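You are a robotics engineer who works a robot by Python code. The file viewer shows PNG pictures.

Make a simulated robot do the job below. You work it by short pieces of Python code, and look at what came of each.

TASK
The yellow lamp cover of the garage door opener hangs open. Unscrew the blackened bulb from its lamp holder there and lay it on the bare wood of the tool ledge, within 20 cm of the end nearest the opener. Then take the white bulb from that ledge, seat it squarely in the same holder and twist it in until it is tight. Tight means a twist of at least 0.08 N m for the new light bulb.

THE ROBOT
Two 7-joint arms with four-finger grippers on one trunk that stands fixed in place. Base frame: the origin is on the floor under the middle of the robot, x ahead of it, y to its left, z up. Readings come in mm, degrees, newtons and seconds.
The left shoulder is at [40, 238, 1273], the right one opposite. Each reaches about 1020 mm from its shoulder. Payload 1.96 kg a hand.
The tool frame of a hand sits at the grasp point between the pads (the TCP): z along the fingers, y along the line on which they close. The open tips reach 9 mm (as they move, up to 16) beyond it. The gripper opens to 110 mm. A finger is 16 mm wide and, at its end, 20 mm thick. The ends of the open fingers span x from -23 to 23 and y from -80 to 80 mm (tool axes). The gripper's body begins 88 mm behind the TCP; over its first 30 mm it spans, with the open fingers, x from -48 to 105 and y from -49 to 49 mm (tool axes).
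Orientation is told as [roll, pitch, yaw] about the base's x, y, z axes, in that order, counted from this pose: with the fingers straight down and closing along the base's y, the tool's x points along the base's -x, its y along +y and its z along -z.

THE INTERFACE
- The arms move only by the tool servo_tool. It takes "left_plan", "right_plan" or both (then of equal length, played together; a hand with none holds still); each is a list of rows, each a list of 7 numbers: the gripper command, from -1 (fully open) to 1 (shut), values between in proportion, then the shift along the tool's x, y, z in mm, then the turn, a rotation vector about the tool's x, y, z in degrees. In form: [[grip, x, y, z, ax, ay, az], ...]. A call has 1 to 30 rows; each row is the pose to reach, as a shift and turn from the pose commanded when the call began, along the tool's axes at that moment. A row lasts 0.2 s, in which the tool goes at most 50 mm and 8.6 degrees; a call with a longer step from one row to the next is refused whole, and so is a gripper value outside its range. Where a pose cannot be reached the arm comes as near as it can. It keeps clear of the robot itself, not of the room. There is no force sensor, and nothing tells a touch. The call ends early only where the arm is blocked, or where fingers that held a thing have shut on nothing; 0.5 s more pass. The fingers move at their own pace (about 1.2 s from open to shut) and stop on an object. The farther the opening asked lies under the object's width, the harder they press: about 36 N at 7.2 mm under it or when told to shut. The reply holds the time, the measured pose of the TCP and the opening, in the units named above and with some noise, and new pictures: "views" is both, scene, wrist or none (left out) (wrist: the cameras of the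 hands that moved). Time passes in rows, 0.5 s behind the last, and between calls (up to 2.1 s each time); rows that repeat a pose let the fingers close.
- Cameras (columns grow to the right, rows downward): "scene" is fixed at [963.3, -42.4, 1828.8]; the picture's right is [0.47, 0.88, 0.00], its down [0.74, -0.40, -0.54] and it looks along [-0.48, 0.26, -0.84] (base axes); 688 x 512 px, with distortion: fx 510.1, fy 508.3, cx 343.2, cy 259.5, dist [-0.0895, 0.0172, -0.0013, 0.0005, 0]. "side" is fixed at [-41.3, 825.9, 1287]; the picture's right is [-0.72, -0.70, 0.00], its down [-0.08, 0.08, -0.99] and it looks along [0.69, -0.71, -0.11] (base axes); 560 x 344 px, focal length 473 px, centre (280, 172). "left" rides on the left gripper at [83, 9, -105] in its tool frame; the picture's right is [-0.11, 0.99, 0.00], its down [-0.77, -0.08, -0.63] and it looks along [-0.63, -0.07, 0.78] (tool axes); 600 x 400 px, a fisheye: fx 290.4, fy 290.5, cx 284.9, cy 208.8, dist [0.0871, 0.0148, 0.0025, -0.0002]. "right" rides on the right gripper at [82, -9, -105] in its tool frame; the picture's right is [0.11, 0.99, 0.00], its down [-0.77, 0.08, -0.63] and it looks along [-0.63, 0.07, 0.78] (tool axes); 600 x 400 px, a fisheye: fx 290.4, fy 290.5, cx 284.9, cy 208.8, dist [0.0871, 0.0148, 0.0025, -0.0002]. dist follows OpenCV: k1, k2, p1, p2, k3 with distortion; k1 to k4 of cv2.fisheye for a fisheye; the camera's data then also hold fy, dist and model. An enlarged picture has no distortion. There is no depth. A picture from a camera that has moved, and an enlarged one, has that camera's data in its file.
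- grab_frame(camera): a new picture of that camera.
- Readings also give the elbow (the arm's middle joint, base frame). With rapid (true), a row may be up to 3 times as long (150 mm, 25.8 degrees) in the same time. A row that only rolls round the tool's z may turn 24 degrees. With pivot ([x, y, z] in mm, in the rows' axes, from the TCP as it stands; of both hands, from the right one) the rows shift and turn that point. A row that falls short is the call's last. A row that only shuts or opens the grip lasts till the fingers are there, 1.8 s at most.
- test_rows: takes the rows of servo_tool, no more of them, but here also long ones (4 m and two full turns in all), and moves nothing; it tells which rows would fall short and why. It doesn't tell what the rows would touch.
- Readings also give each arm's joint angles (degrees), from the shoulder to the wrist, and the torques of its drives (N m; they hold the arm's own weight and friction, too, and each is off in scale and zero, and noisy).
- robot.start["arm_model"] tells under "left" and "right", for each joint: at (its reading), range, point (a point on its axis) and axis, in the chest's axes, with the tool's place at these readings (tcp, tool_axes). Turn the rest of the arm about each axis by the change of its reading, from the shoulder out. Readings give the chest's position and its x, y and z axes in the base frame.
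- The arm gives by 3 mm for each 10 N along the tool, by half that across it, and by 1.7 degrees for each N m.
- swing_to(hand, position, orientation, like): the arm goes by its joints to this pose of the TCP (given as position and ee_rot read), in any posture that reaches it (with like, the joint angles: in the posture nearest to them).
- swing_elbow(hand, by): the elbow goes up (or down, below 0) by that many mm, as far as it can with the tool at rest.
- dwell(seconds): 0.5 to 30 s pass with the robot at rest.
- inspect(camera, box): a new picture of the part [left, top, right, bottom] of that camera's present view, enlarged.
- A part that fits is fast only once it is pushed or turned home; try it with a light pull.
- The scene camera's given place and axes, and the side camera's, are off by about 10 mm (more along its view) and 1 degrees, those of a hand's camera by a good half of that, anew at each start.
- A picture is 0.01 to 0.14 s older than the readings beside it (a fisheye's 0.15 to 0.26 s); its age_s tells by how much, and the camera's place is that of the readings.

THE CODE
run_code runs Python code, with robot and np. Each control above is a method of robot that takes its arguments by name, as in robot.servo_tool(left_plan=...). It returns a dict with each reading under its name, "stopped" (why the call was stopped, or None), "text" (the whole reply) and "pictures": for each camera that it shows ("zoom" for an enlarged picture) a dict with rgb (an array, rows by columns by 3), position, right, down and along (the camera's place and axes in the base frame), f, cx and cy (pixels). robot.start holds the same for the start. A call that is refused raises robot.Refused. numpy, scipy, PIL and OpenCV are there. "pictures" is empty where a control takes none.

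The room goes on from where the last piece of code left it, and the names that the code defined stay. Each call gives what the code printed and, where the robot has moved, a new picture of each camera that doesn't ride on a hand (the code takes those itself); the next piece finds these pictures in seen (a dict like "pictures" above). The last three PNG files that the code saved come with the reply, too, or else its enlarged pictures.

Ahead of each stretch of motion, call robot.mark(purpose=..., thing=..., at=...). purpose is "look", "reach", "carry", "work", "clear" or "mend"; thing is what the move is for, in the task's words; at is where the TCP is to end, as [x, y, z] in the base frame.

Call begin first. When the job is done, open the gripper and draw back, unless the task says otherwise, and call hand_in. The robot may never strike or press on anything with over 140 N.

Request:
begin()

```text
The code runs in /workdir/runs/start0.
time: 0.0
left_position: [375.3, 550.4, 1236.0]
left_ee_rot: [0.1, 0.0, 0.0]
left_opening: 110.1
left_joint angles: [103.2, -5.5, 72.5, 113.2, 25.4, 126.5, 23.5]
left_joint torques: [24.69, -1.43, -9.44, -2.63, 0.08, -0.37, 0.02]
left_elbow: [468.6, 226.9, 1383.1]
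right_position: [428.9, -124.2, 1243.2]
right_ee_rot: [0.1, 0.0, 5.3]
right_opening: 109.8
right_joint angles: [113.2, 34.8, -85.2, 121.3, -103.3, 116.8, -136.0]
right_joint torques: [25.18, -2.09, 3.59, -4.72, -0.01, -0.39, 0.36]
right_elbow: [389.3, -463.2, 1427.7]
chest position: [-0.5, -0.2, 1274.5]
chest axes: [[1.0, 0.0, 0.0], [0.0, 1.0, 0.0], [0.0, 0.0, 1.0]]
at 0 s; pictures: scene, side
```

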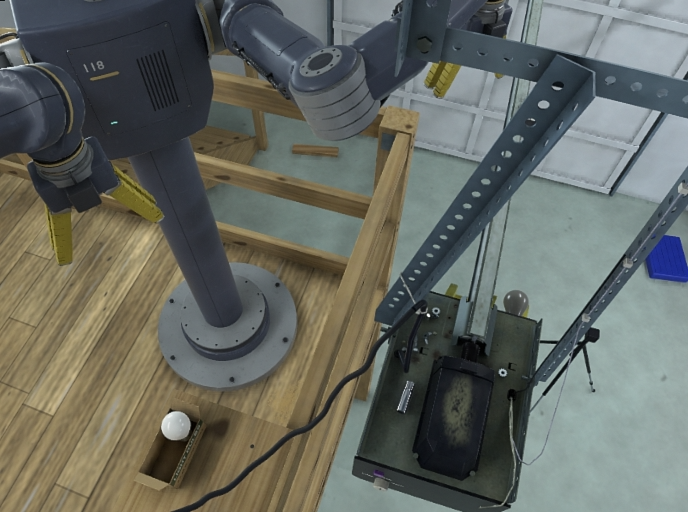

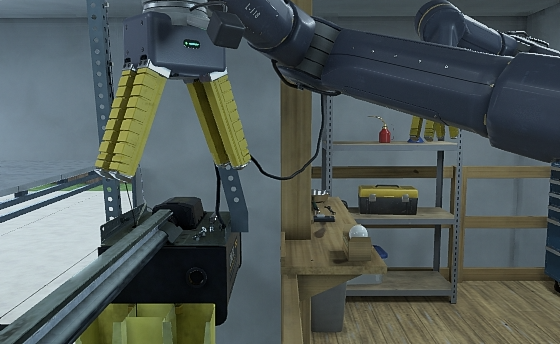

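```python
import json
from PIL import Image
print(robot.start.keys())
print(robot.start['text'])
print(robot.start['arm_model'])
for c in ['scene','side','left','right']:
    r=robot.grab_frame(camera=c)
    for k,p in r['pictures'].items():
        print(k,{a:b for a,b in p.items() if a!='rgb'})
        if c in('left','right'):
            Image.fromarray(p['rgb']).resize((1200,800),Image.LANCZOS).save(c+'.png')
```

```text
dict_keys(['stopped', 'text', 'time', 'left_position', 'left_ee_rot', 'left_opening', 'left_joint angles', 'left_joint torques', 'left_elbow', 'right_position', 'right_ee_rot', 'right_opening', 'right_joint angles', 'right_joint torques', 'right_elbow', 'chest position', 'chest axes', 'pictures', 'arm_model'])
time: 0.0
left_position: [375.3, 550.4, 1236.0]
left_ee_rot: [0.1, 0.0, 0.0]
left_opening: 110.1
left_joint angles: [103.2, -5.5, 72.5, 113.2, 25.4, 126.5, 23.5]
left_joint torques: [24.69, -1.43, -9.44, -2.63, 0.08, -0.37, 0.02]
left_elbow: [468.6, 226.9, 1383.1]
right_position: [428.9, -124.2, 1243.2]
right_ee_rot: [0.1, 0.0, 5.3]
right_opening: 109.8
right_joint angles: [113.2, 34.8, -85.2, 121.3, -103.3, 116.8, -136.0]
right_joint torques: [25.18, -2.09, 3.59, -4.72, -0.01, -0.39, 0.36]
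right_elbow: [389.3, -463.2, 1427.7]
chest position: [-0.5, -0.2, 1274.5]
chest axes: [[1.0, 0.0, 0.0], [0.0, 1.0, 0.0], [0.0, 0.0, 1.0]]
{'left': {'at': [103.21, -5.51, 72.55, 113.24, 25.45, 126.54, 23.45], 'range': [[-66.0, 170.0], [-23.0, 147.0], [-147.0, 147.0], [2.0, 144.0], [-164.0, 164.0], [-164.0, 164.0], [-172.0, 172.0]], 'point': [[40.0, 161.1, 0.0], [40.0, 238.3, 0.0], [168.7, 225.6, 30.2], [469.5, 227.2, 111.0], [459.3, 336.7, 143.7], [374.4, 549.4, 189.9], [374.4, 549.5, 134.9]], 'axis': [[0.0, -1.0, 0.0], [-0.2285, 0.0, 0.9735], [-0.969, 0.0961, -0.2274], [-0.246, -0.2985, 0.9221], [0.3634, -0.9104, -0.1978], [-0.3449, -0.7954, 0.4984], [-0.0006, -0.0019, 1.0]], 'slides': [False, False, False, False, False, False, False], 'tcp': [374.6, 549.8, -37.9], 'tool_axes': [[-1.0, 0.0, -0.0006], [0.0, 1.0, 0.0019], [0.0006, 0.0019, -1.0]]}, 'right': {'at': [113.19, 34.79, -85.24, 121.26, -103.34, 116.77, -135.99], 'range': [[-66.0, 170.0], [-23.0, 147.0], [-147.0, 147.0], [2.0, 144.0], [-164.0, 164.0], [-164.0, 164.0], [-172.0, 172.0]], 'point': [[40.0, -161.1, 0.0], [40.0, -238.3, 0.0], [140.2, -314.1, 42.9], [390.3, -463.7, 153.0], [423.0, -356.4, 177.1], [429.3, -123.8, 197.8], [429.3, -123.8, 142.8]], 'axis': [[0.0, -1.0, 0.0], [0.3938, 0.0, -0.9192], [0.7549, -0.5706, 0.3234], [-0.4359, -0.0682, 0.8974], [0.0271, 0.9957, 0.0888], [-0.6572, 0.5648, -0.4991], [-0.0005, 0.0013, -1.0]], 'slides': [False, False, False, False, False, False, False], 'tcp': [429.2, -123.5, -30.0], 'tool_axes': [[-0.9957, -0.0931, 0.0004], [-0.0931, 0.9957, 0.0013], [-0.0005, 0.0013, -1.0]]}}
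scene {'position': array([ 963.3,  -42.4, 1828.8]), 'right': array([0.4745, 0.8802, 0.    ]), 'down': array([ 0.7389, -0.3983, -0.5435]), 'along': array([-0.4784,  0.2579, -0.8394]), 'f': 510.1, 'cx': 343.2, 'cy': 259.5, 'fy': 508.3, 'dist': array([-0.0895,  0.0172, -0.0013,  0.0005,  0.    ]), 'model': 'radial', 'age_s': 0.066}
side {'position': array([ -41.3,  825.9, 1287. ]), 'right': array([-0.718 , -0.6961,  0.    ]), 'down': array([-0.0786,  0.0811, -0.9936]), 'along': array([ 0.6916, -0.7134, -0.1129]), 'f': 472.6, 'cx': 280.0, 'cy': 172.0, 'age_s': 0.095}
left {'position': array([ 291.1,  557.5, 1339.1]), 'right': array([0.1061, 0.9943, 0.0037]), 'down': array([ 0.7719, -0.0847,  0.63  ]), 'along': array([ 0.6268, -0.064 , -0.7766]), 'f': 290.4, 'cx': 284.9, 'cy': 208.8, 'fy': 290.5, 'dist': array([ 0.0871,  0.0148,  0.0025, -0.0002]), 'model': 'fisheye', 'age_s': 0.188}
right {'position': array([ 349.6, -140.5, 1347. ]), 'right': array([-0.1981,  0.9802,  0.001 ]), 'down': array([0.7612, 0.1533, 0.6302]), 'along': array([ 0.6176,  0.1256, -0.7764]), 'f': 290.4, 'cx': 284.9, 'cy': 208.8, 'fy': 290.5, 'dist': array([ 0.0871,  0.0148,  0.0025, -0.0002]), 'model': 'fisheye', 'age_s': 0.217}
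at 0 s; pictures: left.png, right.png
```

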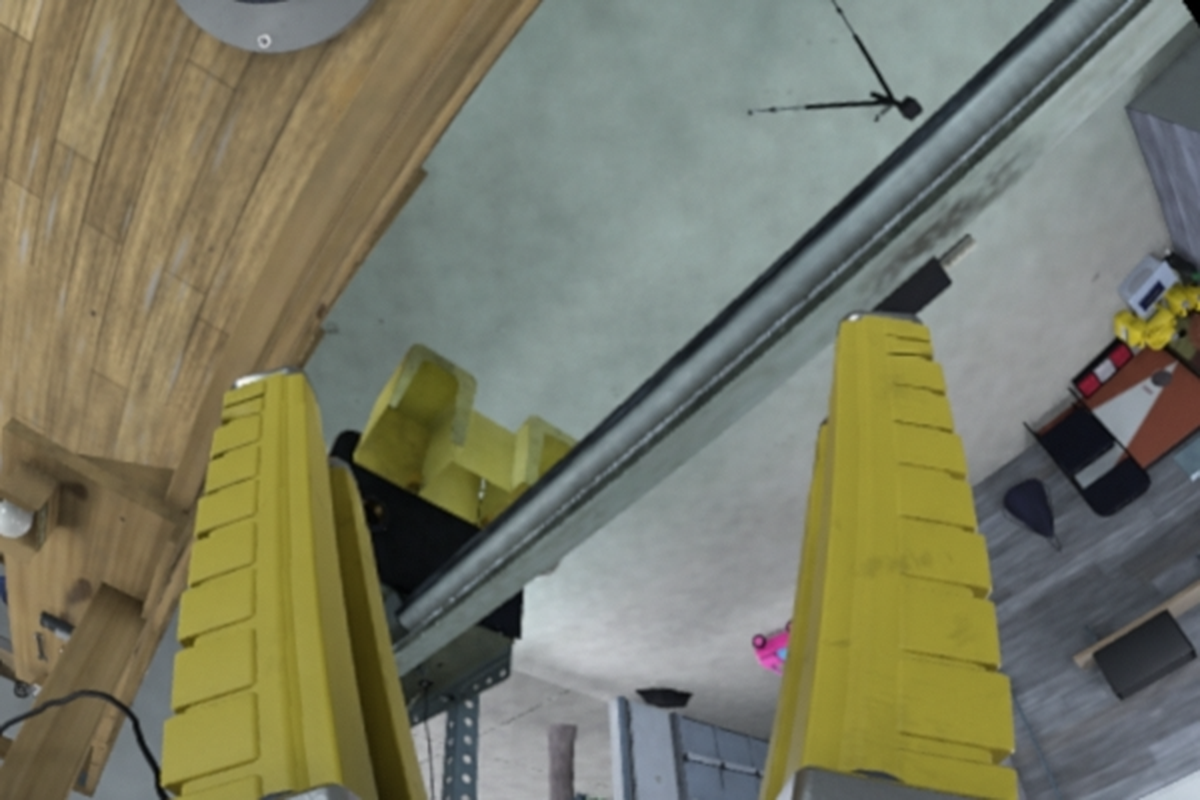

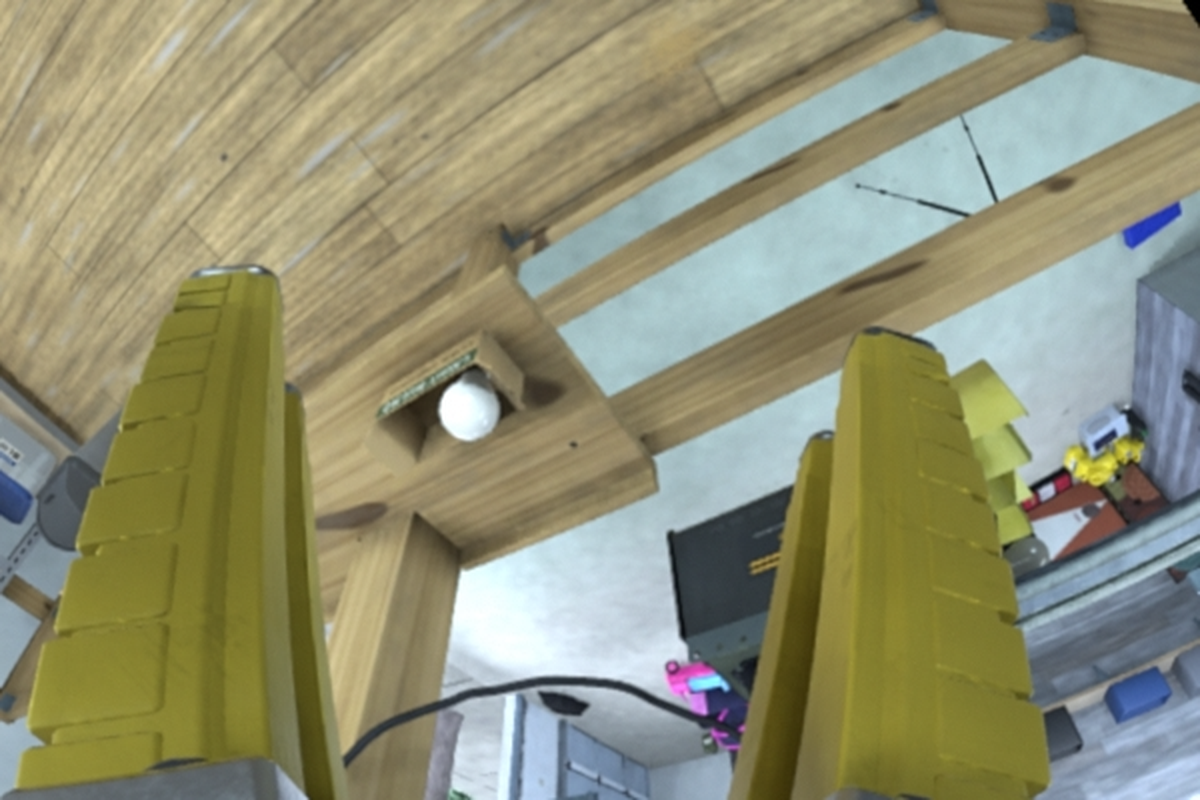

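```python
r1=robot.inspect(camera='scene',box=[420,240,580,360])
r2=robot.inspect(camera='side',box=[60,180,280,344])
r3=robot.inspect(camera='side',box=[270,180,430,300])
for r in (r1,r2,r3):
    print({a:b for a,b in r['pictures']['zoom'].items() if a!='rgb'}, r['pictures']['zoom']['rgb'].shape)
```

```text
{'position': array([ 963.3,  -42.4, 1828.8]), 'right': array([0.4745, 0.8802, 0.    ]), 'down': array([ 0.7389, -0.3983, -0.5435]), 'along': array([-0.4784,  0.2579, -0.8394]), 'f': 2111.0, 'cx': -316.5, 'cy': 81.8, 'age_s': 0.066} (510, 688, 3)
{'position': array([ -41.3,  825.9, 1287. ]), 'right': array([-0.718 , -0.6961,  0.    ]), 'down': array([-0.0786,  0.0811, -0.9936]), 'along': array([ 0.6916, -0.7134, -0.1129]), 'f': 991.2, 'cx': 510.7, 'cy': -16.8, 'age_s': 0.095} (344, 560, 3)
{'position': array([ -41.3,  825.9, 1287. ]), 'right': array([-0.718 , -0.6961,  0.    ]), 'down': array([-0.0786,  0.0811, -0.9936]), 'along': array([ 0.6916, -0.7134, -0.1129]), 'f': 1354.7, 'cx': 79.3, 'cy': -22.9, 'age_s': 0.095} (344, 560, 3)
at 0 s; pictures: 006_zoom.png, 007_zoom.png, 008_zoom.png
```

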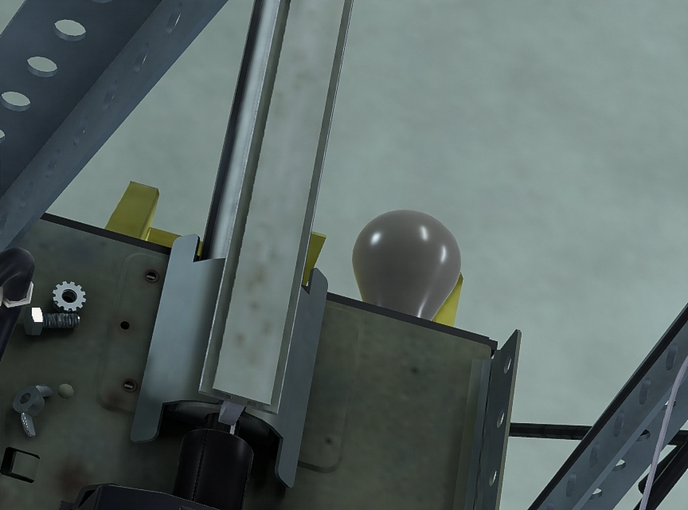

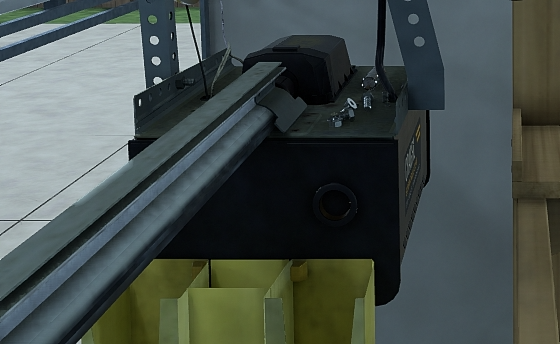

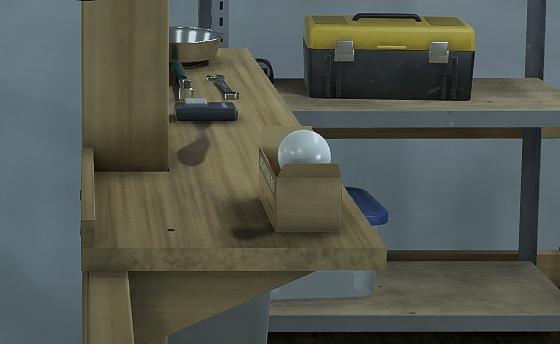

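```python
import cv2
from scipy.spatial.transform import Rotation as Rot
np.set_printoptions(precision=3,suppress=True)
def ray(p,u,v):
    f=p['f'];fy=p.get('fy',f)
    K=np.array([[f,0,p['cx']],[0,fy,p['cy']],[0,0,1.]])
    if 'dist' in p and p.get('model')=='fisheye':
        x,y=cv2.fisheye.undistortPoints(np.array([[[u,v]]],float),K,np.array(p['dist'],float))[0,0]
    elif 'dist' in p:
        x,y=cv2.undistortPoints(np.array([[[u,v]]],float),K,np.array(p['dist'],float))[0,0]
    else:
        x,y=(u-p['cx'])/f,(v-p['cy'])/fy
    d=x*np.array(p['right'])+y*np.array(p['down'])+np.array(p['along'])
    return np.array(p['position'],float),d/np.linalg.norm(d)
def proj(p,P):
    P=np.atleast_2d(np.array(P,float))-p['position']
    c=np.stack([P@p['right'],P@p['down'],P@p['along']],1)
    f=p['f'];fy=p.get('fy',f)
    K=np.array([[f,0,p['cx']],[0,fy,p['cy']],[0,0,1.]])
    if 'dist' in p and p.get('model')=='fisheye':
        return cv2.fisheye.projectPoints(c[None],np.zeros(3),np.zeros(3),K,np.array(p['dist'],float))[0][0]
    d=np.array(p['dist'],float) if 'dist' in p else np.zeros(5)
    return cv2.projectPoints(c,np.zeros(3),np.zeros(3),K,d)[0][:,0]
def tri(*rays):
    A=np.zeros((3,3));b=np.zeros(3)
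    for o,d in rays:
        M=np.eye(3)-np.outer(d,d);A+=M;b+=M@o
    P=np.linalg.solve(A,b)
    return P,[round(float(np.linalg.norm(np.cross(P-o,d))),1) for o,d in rays]
def onz(r,z):
    o,d=r;return o+d*(z-o[2])/d[2]
Z={}
def zoom(name,cam,box,gain=1.0,gamma=1.0,scale=1.5):
    p=robot.inspect(camera=cam,box=box)['pictures']['zoom'];Z[name]=p
    im=(np.clip((p['rgb']/255.)**gamma*gain,0,1)*255).astype(np.uint8)
    Image.fromarray(im).save(name+'.png')
    return p
Z['sc_bulb']=r1['pictures']['zoom'];Z['sd_op']=r2['pictures']['zoom'];Z['sd_ledge']=r3['pictures']['zoom']
P0={c:robot.grab_frame(camera=c)['pictures'][c] for c in ['scene','side','left','right']}
zoom('sc_ledge','scene',[120,380,330,512])
zoom('r_ledge','right',[170,120,350,300])
zoom('r_bulb','right',[470,230,560,310])
```

```text
at 0 s; pictures: sc_ledge.png, r_ledge.png, r_bulb.png
```

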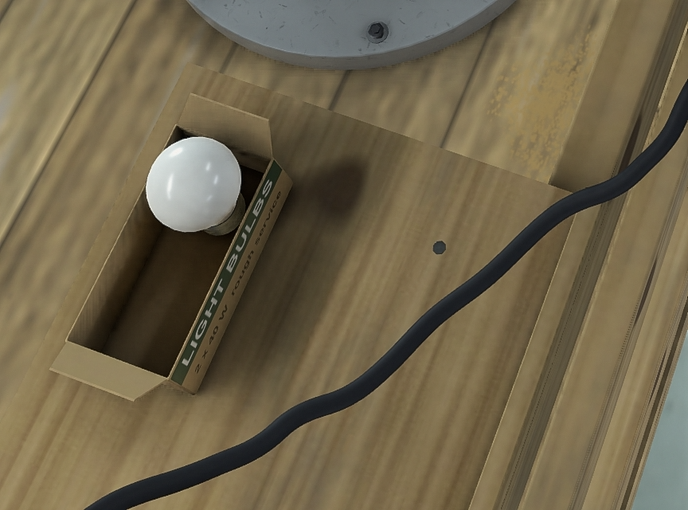

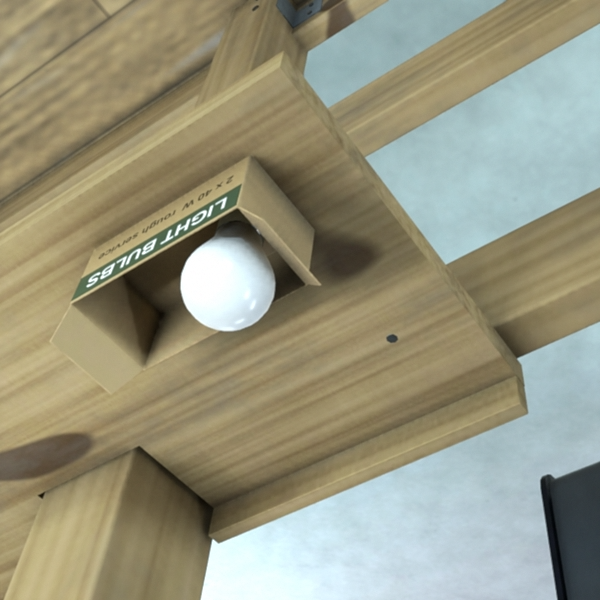

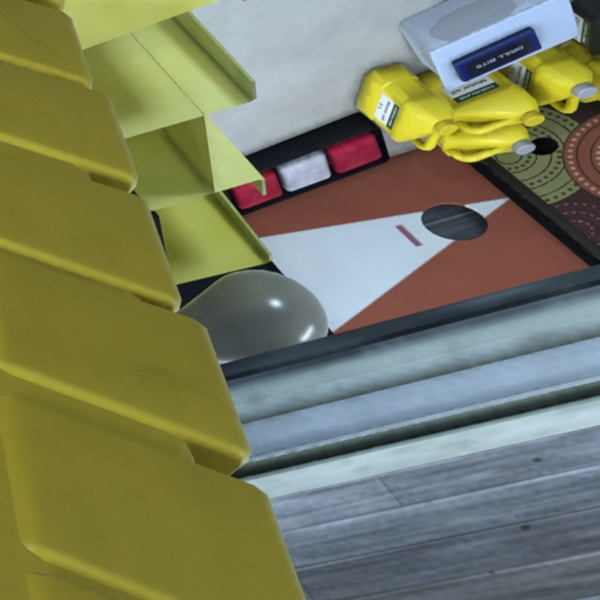

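```python
def T(*a):
    P,e=tri(*[ray(Z[n] if n in Z else P0[n],u,v) for n,u,v in a]);return P,e
print('white',T(('sc_ledge',193.5,184),('r_ledge',228,283.5),('sd_ledge',304.5,156)))
print('white',T(('sc_ledge',193.5,184),('r_ledge',228,283.5)))
print('white',T(('r_ledge',228,283.5),('sd_ledge',304.5,156)))
print('nail',T(('sc_ledge',439,247.5),('r_ledge',392,338.5),('sd_ledge',171,230)))
print('corner',T(('sc_ledge',192,65),('r_ledge',281,66),('sd_ledge',386,249)))
print('black',T(('sc_bulb',406.5,262),('r_bulb',265,330)))
print('opener corner R', T(('sc_bulb',495,345),('sd_op',129,141)))
zoom('l_op','left',[150,150,330,380],gamma=0.6)
zoom('sd_op2','side',[90,230,250,344],gamma=0.5)
zoom('sc_op','scene',[340,240,600,512],gamma=0.7)
```

```text
white (array([ 642.901, -171.668,  990.063]), [10.5, 10.0, 0.7])
white (array([ 642.534, -171.793,  991.031]), [10.2, 10.2])
white (array([ 637.791, -161.824,  992.877]), [1.0, 1.0])
nail (array([714.625, -73.687, 929.169]), [12.7, 11.2, 2.5])
corner (array([ 552.273, -162.355,  926.152]), [10.2, 10.2, 0.3])
black (array([ 719.691,  454.857, 1015.762]), [16.0, 16.0])
opener corner R (array([ 791.102,  439.345, 1045.893]), [9.8, 9.8])
at 0 s; pictures: l_op.png, sd_op2.png, sc_op.png
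```

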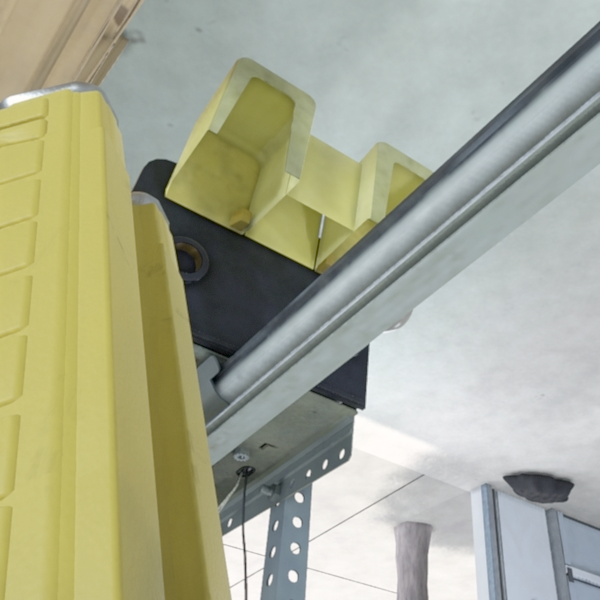

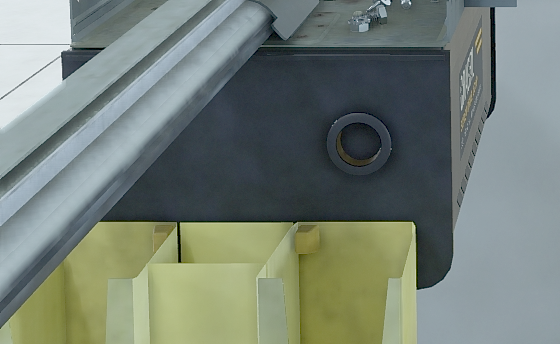

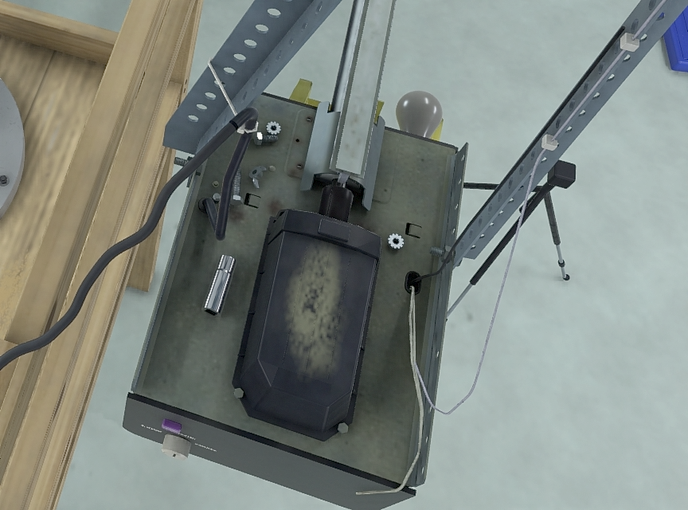

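```python
zoom('sd_f1','side',[80,130,180,195],gamma=0.7)
zoom('sd_f2','side',[185,125,285,190],gamma=0.7)
zoom('sd_f3','side',[390,100,490,165],gamma=0.7)
```

```text
at 0 s; pictures: sd_f1.png, sd_f2.png, sd_f3.png
```

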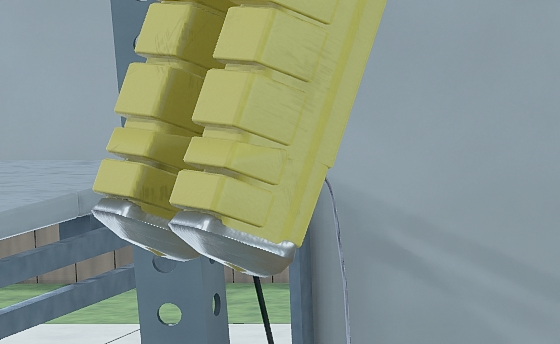

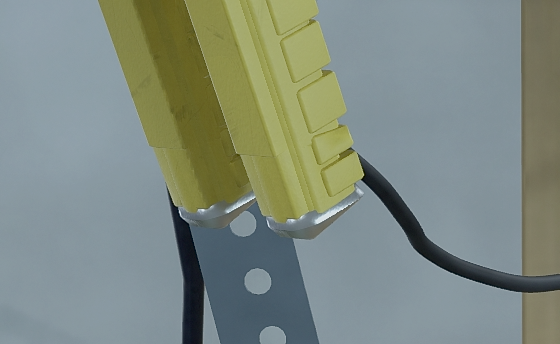

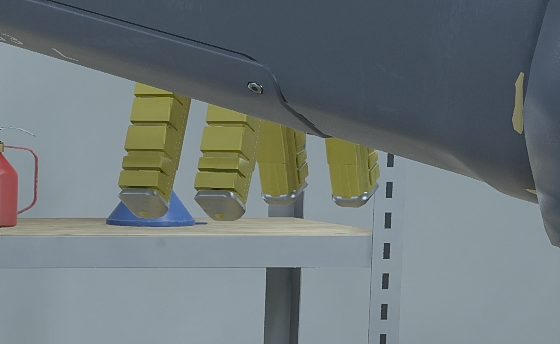

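```python
zoom('sc_f1','scene',[20,150,190,280],gamma=0.7)
zoom('sc_f2','scene',[410,30,530,120],gamma=0.7)
zoom('sc_base','scene',[140,255,320,395],gamma=0.7)
```

```text
at 0 s; pictures: sc_f1.png, sc_f2.png, sc_base.png
```

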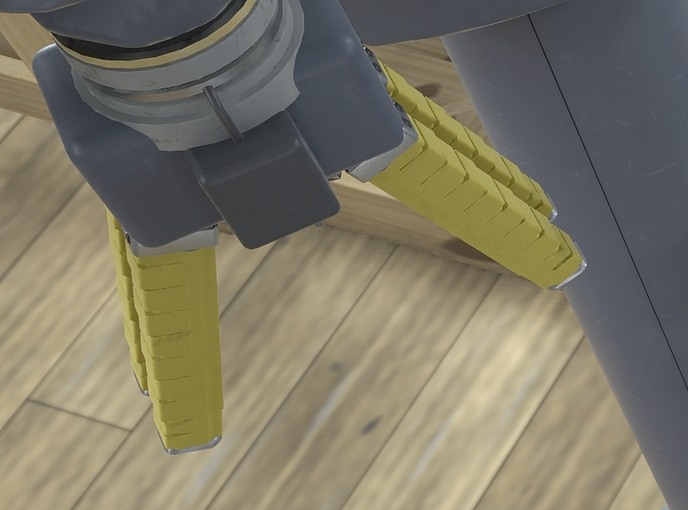

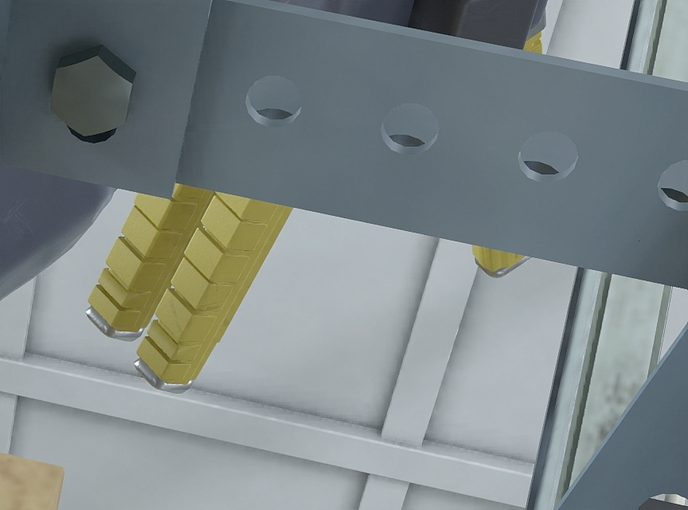

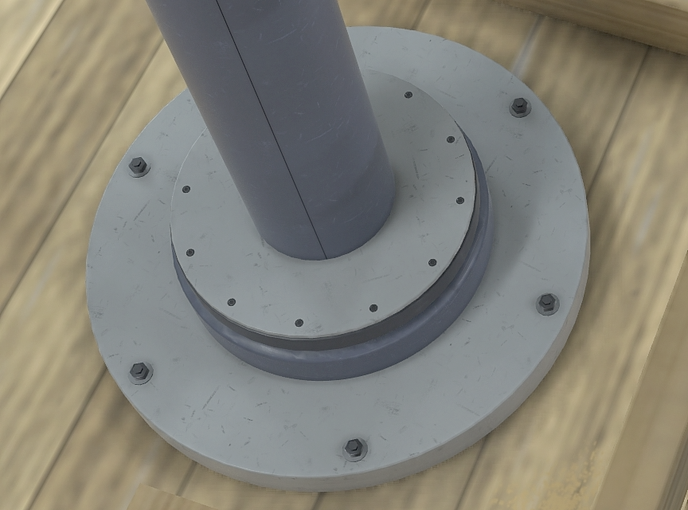

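```python
zoom('l_f1','left',[100,165,200,265],gamma=0.9)
zoom('l_f2','left',[385,140,485,240],gamma=0.9)
zoom('l_ledge','left',[0,190,120,310],gamma=0.9)
```

```text
at 0 s; pictures: l_f1.png, l_f2.png, l_ledge.png
```

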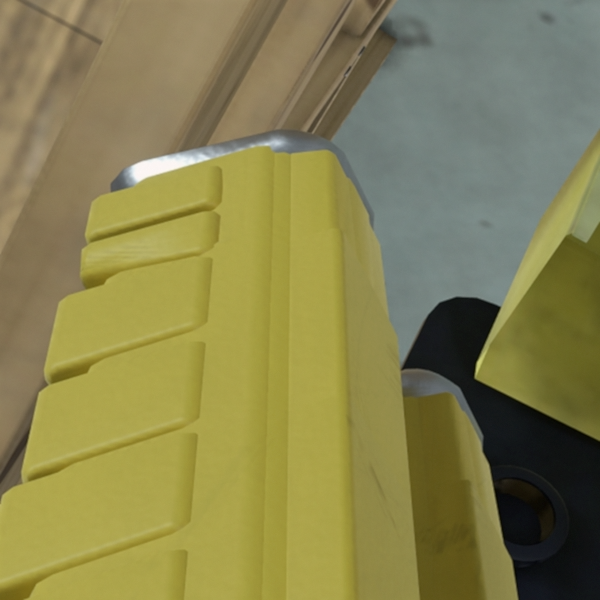

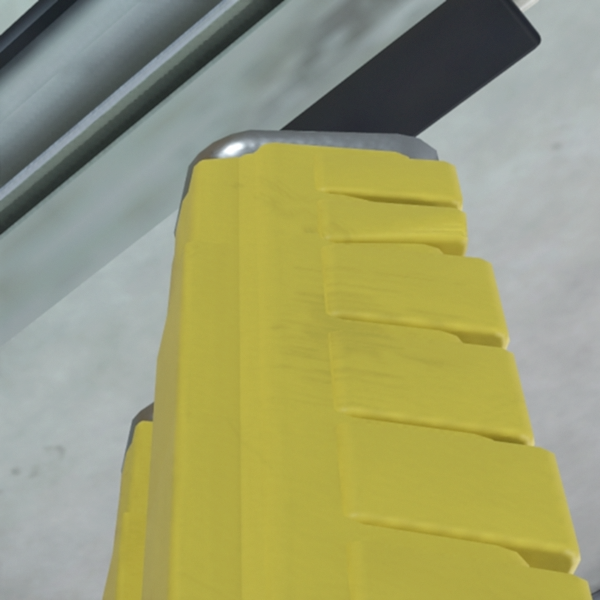

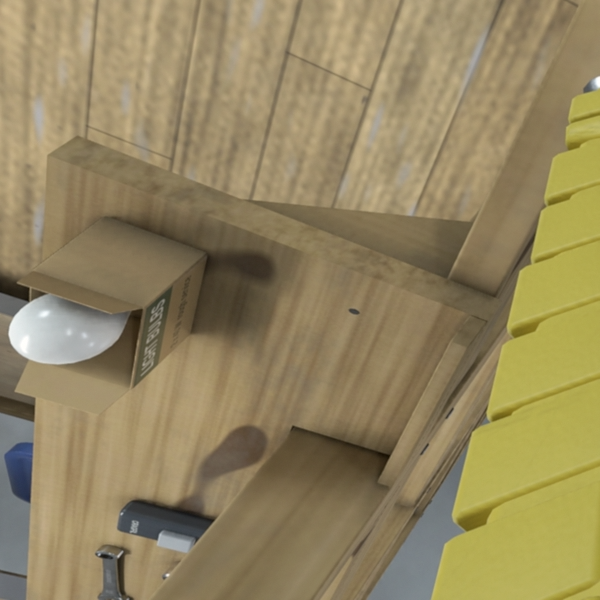

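```python
zoom('sd_top','side',[90,185,250,260],gamma=0.6)
zoom('l_op2','left',[185,270,285,370],gamma=0.6)
zoom('r_op','right',[300,230,440,390],gamma=0.6)
```

```text
at 0 s; pictures: sd_top.png, l_op2.png, r_op.png
```

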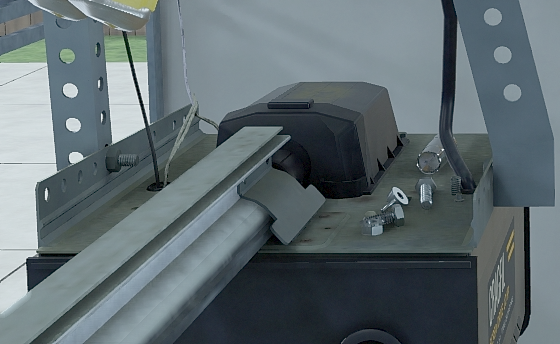

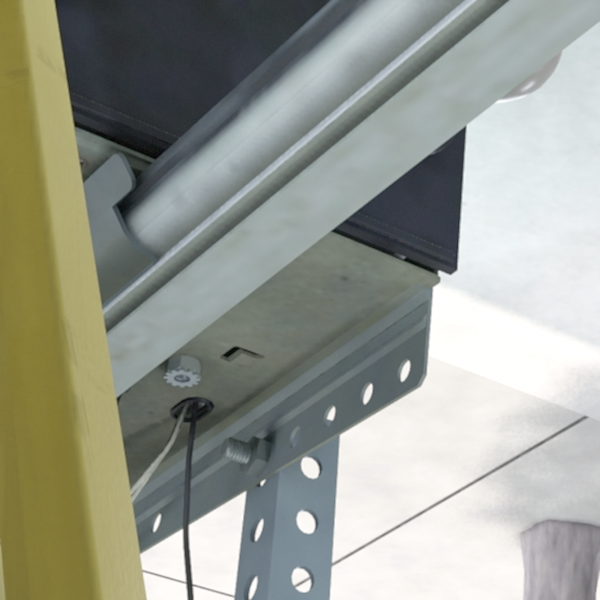

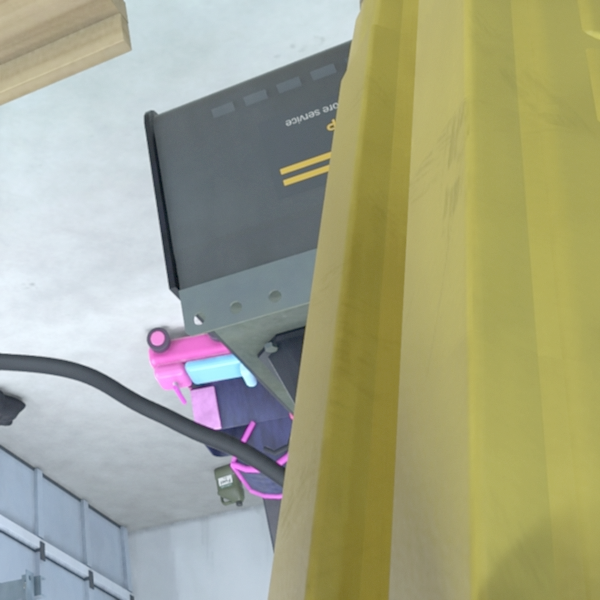

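```python
zoom('sd_rail','side',[0,200,200,344],gamma=0.6)
zoom('sd_cord','side',[190,60,370,250],gamma=0.6)
zoom('sc_rail','scene',[360,0,688,340],gamma=0.8)
```

```text
at 0 s; pictures: sd_rail.png, sd_cord.png, sc_rail.png
```

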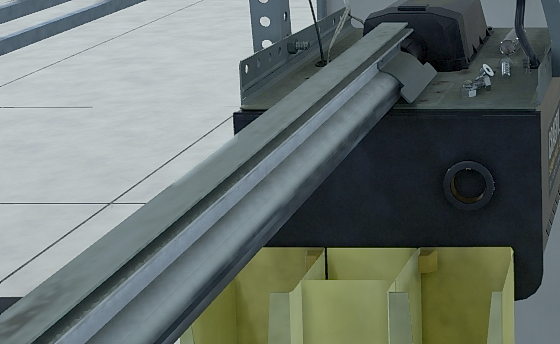

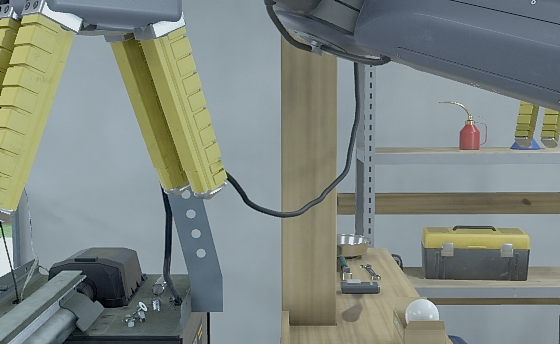

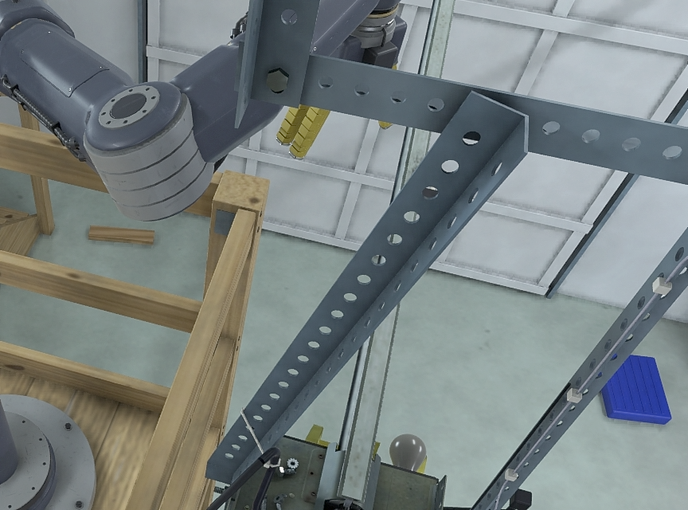

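```python
zoom('r_cover','right',[450,160,560,300],gamma=0.8)
zoom('l_base','left',[80,0,190,80],gamma=0.8)
zoom('l_cover','left',[170,160,310,300],gamma=0.8)
```

```text
at 0 s; pictures: r_cover.png, l_base.png, l_cover.png
```

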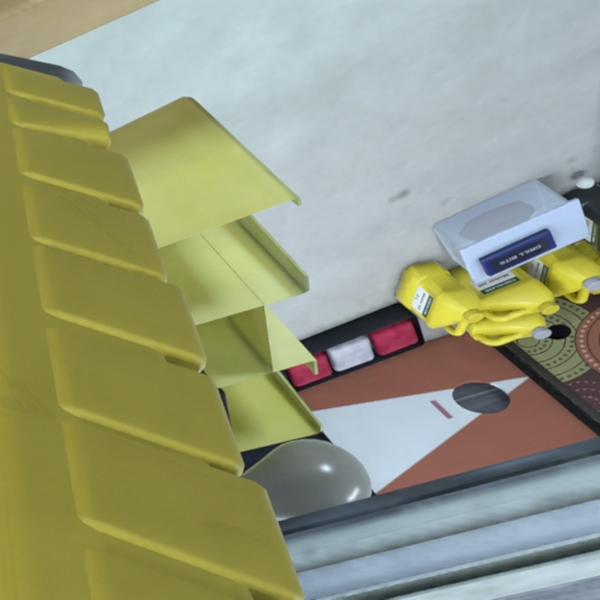

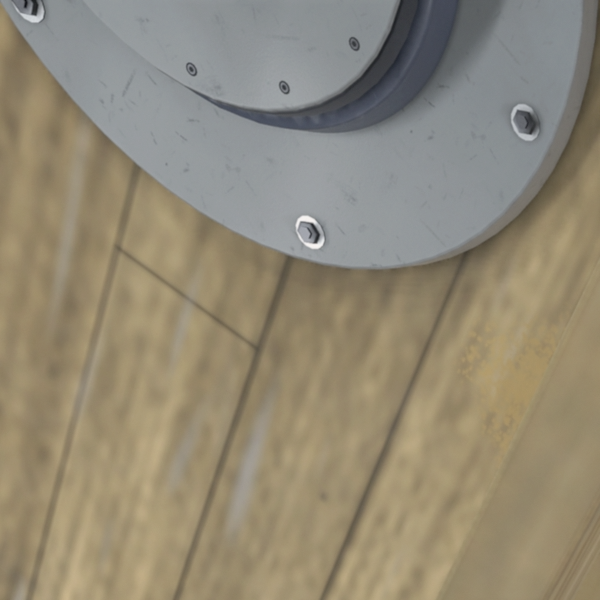

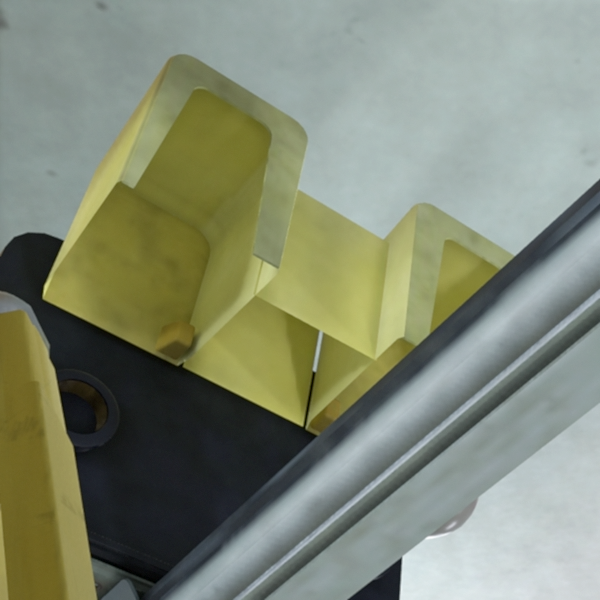

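```python
from scipy.optimize import least_squares
R0=np.diag([-1.,1,-1])
def Rt(rpy): return Rot.from_euler('xyz',rpy,degrees=True).as_matrix()@R0
def rpy(R): return Rot.from_matrix(R@R0.T).as_euler('xyz',degrees=True)
S=robot.start
TL=(np.array(S['left_position']),Rt(S['left_ee_rot']));TR=(np.array(S['right_position']),Rt(S['right_ee_rot']))
camof=lambda n:{'sc':'scene','sd':'side','l':'left','r':'right'}[n.split('_')[0]] if '_' in n else n
pts={
'white':[('sc_ledge',193.5,184),('r_ledge',228,283.5),('sd_ledge',304.5,156)],
'nail':[('sc_ledge',439,247.5),('r_ledge',392,338.5),('sd_ledge',171,230),('l_ledge',354,311.5)],
'lcorner':[('sc_ledge',192,65),('r_ledge',281,66),('sd_ledge',386,249),('l_ledge',48,154)],
'h1':[('sc_bulb',509,365),('sd_top',46,194),('l_op2',404,371)],
'h2':[('sc_bulb',501,420),('sd_top',64,185),('l_op2',367,393)],
'h3':[('sc_bulb',492.5,478),('sd_top',80,175),('l_op2',330,413)],
'starfar':[('sc_op',396,241),('l_op2',182,378)],
'starnear':[('sc_bulb',69,296),('sd_top',400,195)],
'facefar':[('sc_bulb',497,342),('sd_top',26,259),('l_op2',456,272)],
'holder2':[('sd_op2',359.5,144),('l_cover',82,409)],
'cov1':[('sc_bulb',131,181),('l_cover',120,183),('r_cover',300,203),('sd_op2',401,279)],
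'cov2':[('l_cover',279,268),('r_cover',309,291),('sd_op2',258,278)],
'cov3':[('l_cover',43,299),('sd_op2',415,222)],
'cov4':[('l_cover',305,428),('sd_op2',178,222)],
'rail1':[('sc_bulb',212,390),('sd_top',283,127)],
'rail2':[('sc_bulb',272,404),('sd_top',244,127)],
'post':[('r_ledge',139,446),('l_ledge',294,427),('sd_ledge',168,172)],
}
fing=[('sd_f1',233,238,TL,1,1),('sd_f1',152,225,TL,-1,1),('sd_f2',315,212,TL,1,-1),('sd_f2',226,202,TL,-1,-1),
('sd_f3',144,200,TR,-1,1),('sd_f3',219,202,TR,1,1),('sd_f3',285,194,TR,-1,-1),('sd_f3',355,196,TR,1,-1),
('sc_f2',115,320,TL,1,-1),('sc_f2',165,372,TL,-1,-1),('sc_f2',503,258,TL,-1,1),('sc_f1',188,436,TR,-1,-1),('sc_f1',562,268,TR,-1,1)]
bolts=[('sc_base',547,301,30),('sc_base',355,447,-30),('sc_base',519,105,90),('sc_base',140,371,-90),('sc_base',138,165,-150),('l_base',525,121,90),('l_base',309,232,30)]
screws=[('sc_base',408,95,105),('sc_base',450,139.5,75),('sc_base',460,200.5,45),('sc_base',432,262.5,15),('sc_base',374,308,-15),('sc_base',299,323,-45),('sc_base',231.5,302,-75),('sc_base',190,253,-105),('sc_base',186,189,-135),('l_base',354,44,75),('l_base',284,87.5,45),('l_base',192,69,15)]
cams=['scene','side','left','right'];names=list(pts)
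def corr(p,c):
    R=Rot.from_rotvec(np.radians(c[3:])).as_matrix();q=dict(p)
    q['position']=p['position']+c[:3]
    for k in('right','down','along'):q[k]=R@p[k]
    return q
def res(x,verbose=False):
    C={c:x[6*i:6*i+6] for i,c in enumerate(cams)};e=x[24:33];X=x[33:].reshape(-1,3);r=[]
    def ob(n,u,v,P,s,tag):
        o,d=ray(corr(Z[n],C[camof(n)]),u,v);w=np.cross(P-o,d);r.extend(w/s)
        if verbose and np.linalg.norm(w)>1.5:print(tag,n,round(np.linalg.norm(w),1))
    for k,P in zip(names,X):
        for n,u,v in pts[k]:ob(n,u,v,P,0.7,k)
    for n,u,v,Tt,sx,sy in fing:ob(n,u,v,Tt[0]+Tt[1]@np.array([sx*e[0],sy*e[1],e[2]]),1.2,'f')
    for n,u,v,a in bolts:a=np.radians(a+e[5]);ob(n,u,v,np.array([e[3]*np.cos(a),e[3]*np.sin(a),e[4]]),1.5,'b')
    for n,u,v,a in screws:a=np.radians(a+e[8]);ob(n,u,v,np.array([e[6]*np.cos(a),e[6]*np.sin(a),e[7]]),1.5,'s')
    for c in cams:
        s=1 if c in('scene','side') else .55
        r.extend(C[c][:3]/(8*s));r.extend(C[c][3:]/(0.8*s))
    r.extend([(e[0]-15)/1,(e[1]-68)/3,(e[2]-2)/3])
    return np.array(r)
x0=np.r_[np.zeros(24),15,68,2,250,40,0,150,120,0,np.ravel([T(*pts[k])[0] for k in names])]
sol=least_squares(res,x0,loss='soft_l1');x=sol.x;res(x,True)
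C={c:x[6*i:6*i+6] for i,c in enumerate(cams)};print(C);print(x[24:33])
X=dict(zip(names,x[33:].reshape(-1,3)))
for k in X:print(k,X[k])
def cray(n,u,v): return ray(corr(Z[n] if n in Z else P0[n],C[camof(n)]),u,v)
def TC(*a): return tri(*[cray(*b) for b in a])
print('black',TC(('sc_bulb',406.5,262),('r_bulb',265,322)))
```

```text
white r_ledge 2.3
starnear sc_bulb 1.7
starnear sd_top 10.6
cov1 sc_bulb 61.8
f sd_f1 2.1
f sd_f1 1.6
f sd_f2 2.0
f sd_f3 1.7
f sd_f3 2.1
f sd_f3 5.0
f sd_f3 3.2
f sc_f2 6.5
f sc_f2 2.4
b sc_base 4.3
b sc_base 8.9
b sc_base 9.3
b sc_base 1.8
b sc_base 16.0
b l_base 131.6
b l_base 81.9
s sc_base 8.1
s sc_base 3.5
s sc_base 1.6
s sc_base 4.5
s sc_base 6.4
s sc_base 5.7
s sc_base 3.0
s sc_base 7.0
s l_base 53.8
s l_base 3.4
s l_base 59.6
{'scene': array([ 73.379,   5.514, -76.375,   0.72 ,   7.611,  -0.261]), 'side': array([24.918, -1.159, 46.812, -0.239,  7.291, -0.474]), 'left': array([12.93 , -2.252, 10.688, -0.029,  7.422, -0.902]), 'right': array([  8.732,   0.972, -10.321,  -0.398,   6.011,  -0.33 ])}
[ 14.415  71.197   2.016 211.827 344.969  11.877 125.172 409.004  13.799]
white [ 606.824 -164.437  961.846]
nail [670.859 -67.903 891.804]
lcorner [ 509.551 -154.334  911.064]
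h1 [ 779.633  428.954 1028.731]
h2 [ 795.851  411.237 1025.749]
h3 [ 812.48   393.215 1022.752]
starfar [ 807.885  333.532 1006.756]
starnear [ 669.202  294.591 1036.731]
facefar [ 759.858  448.894 1003.202]
holder2 [618.399 332.897 967.704]
cov1 [531.383 366.489 930.831]
cov2 [584.892 420.273 924.74 ]
cov3 [591.039 308.52  921.44 ]
cov4 [692.592 406.619 908.176]
rail1 [ 743.152  308.12  1058.008]
rail2 [ 758.33   324.129 1056.277]
post [ 798.742 -215.734  877.607]
black (array([691.125, 471.878, 962.655]), [2.0, 2.0])
at 0 s; pictures: none, as the robot has not moved
```

```python
for L,z in((bolts,30),(screws,120)):
  for n,u,v,a in L:
    P=onz(ray(Z[n],u,v),z);print(n,a,P,np.hypot(*P[:2]).round(),np.degrees(np.arctan2(P[1],P[0])).round())
for n,u,v,Tt,sx,sy in fing: print(n,u,v,proj(Z[n],Tt[0]+Tt[1]@np.array([sx*15,sy*69,2])))
```

```text
sc_base 30 [153.988 141.523  30.   ] 209.0 43.0
sc_base -30 [207.813 -99.783  30.   ] 231.0 -26.0
sc_base 90 [-82.396 215.309  30.   ] 231.0 111.0
sc_base -90 [  23.44  -268.155   30.   ] 269.0 -85.0
sc_base -150 [-214.448 -193.71    30.   ] 289.0 -138.0
l_base 90 [190.196 154.513  30.   ] 245.0 39.0
l_base 30 [247.362 -89.792  30.   ] 263.0 -20.0
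sc_base 105 [-99.216 100.768 120.   ] 141.0 135.0
sc_base 75 [-26.144 119.312 120.   ] 122.0 102.0
sc_base 45 [ 46.664  99.656 120.   ] 110.0 65.0
sc_base 15 [ 98.959  45.77  120.   ] 109.0 25.0
sc_base -15 [117.905 -25.964 120.   ] 121.0 -12.0
sc_base -45 [ 97.162 -98.991 120.   ] 139.0 -46.0
sc_base -75 [  42.753 -151.458  120.   ] 157.0 -74.0
sc_base -105 [ -30.069 -170.855  120.   ] 173.0 -100.0
sc_base -135 [-103.575 -150.357  120.   ] 183.0 -125.0
l_base 75 [134.378  56.036 120.   ] 146.0 23.0
l_base 45 [154.022 -17.17  120.   ] 155.0 -6.0
l_base 15 [134.517 -89.588 120.   ] 162.0 -34.0
sd_f1 233 238 [[234.741 246.835]]
sd_f1 152 225 [[154.032 232.655]]
sd_f2 315 212 [[288.91  216.941]]
sd_f2 226 202 [[199.653 207.421]]
sd_f3 144 200 [[130.582 215.976]]
sd_f3 219 202 [[206.207 218.332]]
sd_f3 285 194 [[262.992 204.639]]
sd_f3 355 196 [[333.287 206.554]]
sc_f2 115 320 [[168.316 286.624]]
sc_f2 165 372 [[218.924 337.432]]
sc_f2 503 258 [[546.728 213.684]]
sc_f1 188 436 [[241.34  427.269]]
sc_f1 562 268 [[595.095 261.353]]
at 0 s; pictures: none, as the robot has not moved
```

```python
bolts=bolts[:5]+[('l_base',525,121,30),('l_base',309,232,-30)]
screws=screws[:9]+[('l_base',354,44,15),('l_base',284,87.5,-15),('l_base',192,69,-45)]
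pts['cov1']=pts['cov1'][1:];del pts['starnear'];names=list(pts)
x0=np.r_[np.zeros(24),15,68,2,250,30,10,150,120,10,np.ravel([T(*pts[k])[0] for k in names])]
sol=least_squares(res,x0,loss='soft_l1');x=sol.x;res(x,True)
C={c:x[6*i:6*i+6] for i,c in enumerate(cams)};print(C);print(x[24:33])
X=dict(zip(names,x[33:].reshape(-1,3)))
for k in X:print(k,X[k])
print('black',TC(('sc_bulb',406.5,262),('r_bulb',265,322)))
```

```text
lcorner sc_ledge 1.9
f sd_f3 1.7
f sd_f3 1.8
f sc_f2 2.7
{'scene': array([-0.129, 11.414, 10.473,  0.676, -0.616,  0.358]), 'side': array([ 1.46 , -1.245,  0.05 ,  0.295,  0.067,  0.335]), 'left': array([-4.173, -1.401,  2.112,  0.404,  0.332, -0.141]), 'right': array([ 5.334,  2.071, -6.194, -0.772, -0.132, -0.021])}
[ 14.94   71.861   2.114 245.195  49.459  13.057 143.575 138.056  14.867]
white [ 648.234 -164.551  984.337]
nail [720.885 -66.069 922.398]
lcorner [ 557.277 -155.555  920.894]
h1 [ 806.03   437.107 1077.879]
h2 [ 822.762  419.504 1076.877]
h3 [ 839.989  401.558 1075.935]
starfar [ 838.16   341.49  1058.718]
facefar [ 789.806  457.03  1049.63 ]
holder2 [653.558 337.892 994.987]
cov1 [569.275 370.969 947.945]
cov2 [624.129 426.243 947.838]
cov3 [632.496 313.021 944.535]
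cov4 [734.414 414.239 945.229]
rail1 [ 766.525  314.538 1102.091]
rail2 [ 781.769  330.925 1102.429]
post [ 854.762 -216.5    922.097]
black (array([726.547, 480.751, 996.474]), [1.4, 1.4])
at 0 s; pictures: none, as the robot has not moved
```

```python
for n,u,v in [('sc_bulb',212,390),('sc_bulb',272,404),('sc_bulb',292,0),('sc_bulb',347,0),('sc_rail',440,0),('sc_rail',457,0),('sd_rail',0,315),('sd_rail',30,344)]:
    print('railtop',n,onz(cray(n,u,v),1102.3))
AM=S['arm_model'];CH=np.array([0,0,1273.5])
def fk(h,q):
    m=AM[h];R=np.eye(3);t=np.zeros(3);P=[];A=[];Rs=[]
    for i in range(7):
        p=np.array(m['point'][i]);ax=np.array(m['axis'][i]);ax=ax/np.linalg.norm(ax)
        P.append(R@p+t+CH);A.append(R@ax)
        Ri=Rot.from_rotvec(ax*np.radians(q[i]-m['at'][i])).as_matrix()
        t=R@(p-Ri@p)+t;R=R@Ri;Rs.append((R.copy(),t+CH))
    return R@np.array(m['tcp'])+t+CH,R@np.array(m['tool_axes']).T,np.array(P),np.array(A),Rs
from PIL import ImageDraw
def overlay(name,Ps,out=None,col='red',line=True):
    p=corr(Z[name],C[camof(name)]);im=Image.open(name+'.png');d=ImageDraw.Draw(im)
    for Pp in Ps:
        uv=proj(p,Pp)
        if line and len(uv)>1:d.line([tuple(a) for a in uv],fill=col)
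        if len(uv)<15:
            for a in uv:d.ellipse([a[0]-2,a[1]-2,a[0]+2,a[1]+2],outline=col)
    im.save(out or name+'.png')
sk=[]
for h in('left','right'):
    t,R,P,A,_=fk(h,S[h+'_joint angles']);sk.append(np.vstack([P,t]))
    for i in(3,5):sk.append(np.array([P[i]-50*A[i],P[i]+50*A[i]]))
zoom('sd_arm','side',[100,0,400,180],gamma=0.6);overlay('sd_arm',sk)
zoom('sc_arm','scene',[200,0,520,180],gamma=0.6);overlay('sc_arm',sk)
zoom('sd_arm2','side',[390,0,560,110],gamma=0.6);overlay('sd_arm2',sk)
```

```text
railtop sc_bulb [ 766.522  314.332 1102.3  ]
railtop sc_bulb [ 781.847  331.21  1102.3  ]
railtop sc_bulb [ 633.715  451.646 1102.3  ]
railtop sc_bulb [ 644.59   472.673 1102.3  ]
railtop sc_rail [  21.463 1076.967 1102.3  ]
railtop sc_rail [  35.858 1106.017 1102.3  ]
railtop sd_rail [ 406.603  716.344 1102.3  ]
railtop sd_rail [ 374.53   715.799 1102.3  ]
at 0 s; pictures: sd_arm.png, sc_arm.png, sd_arm2.png
```

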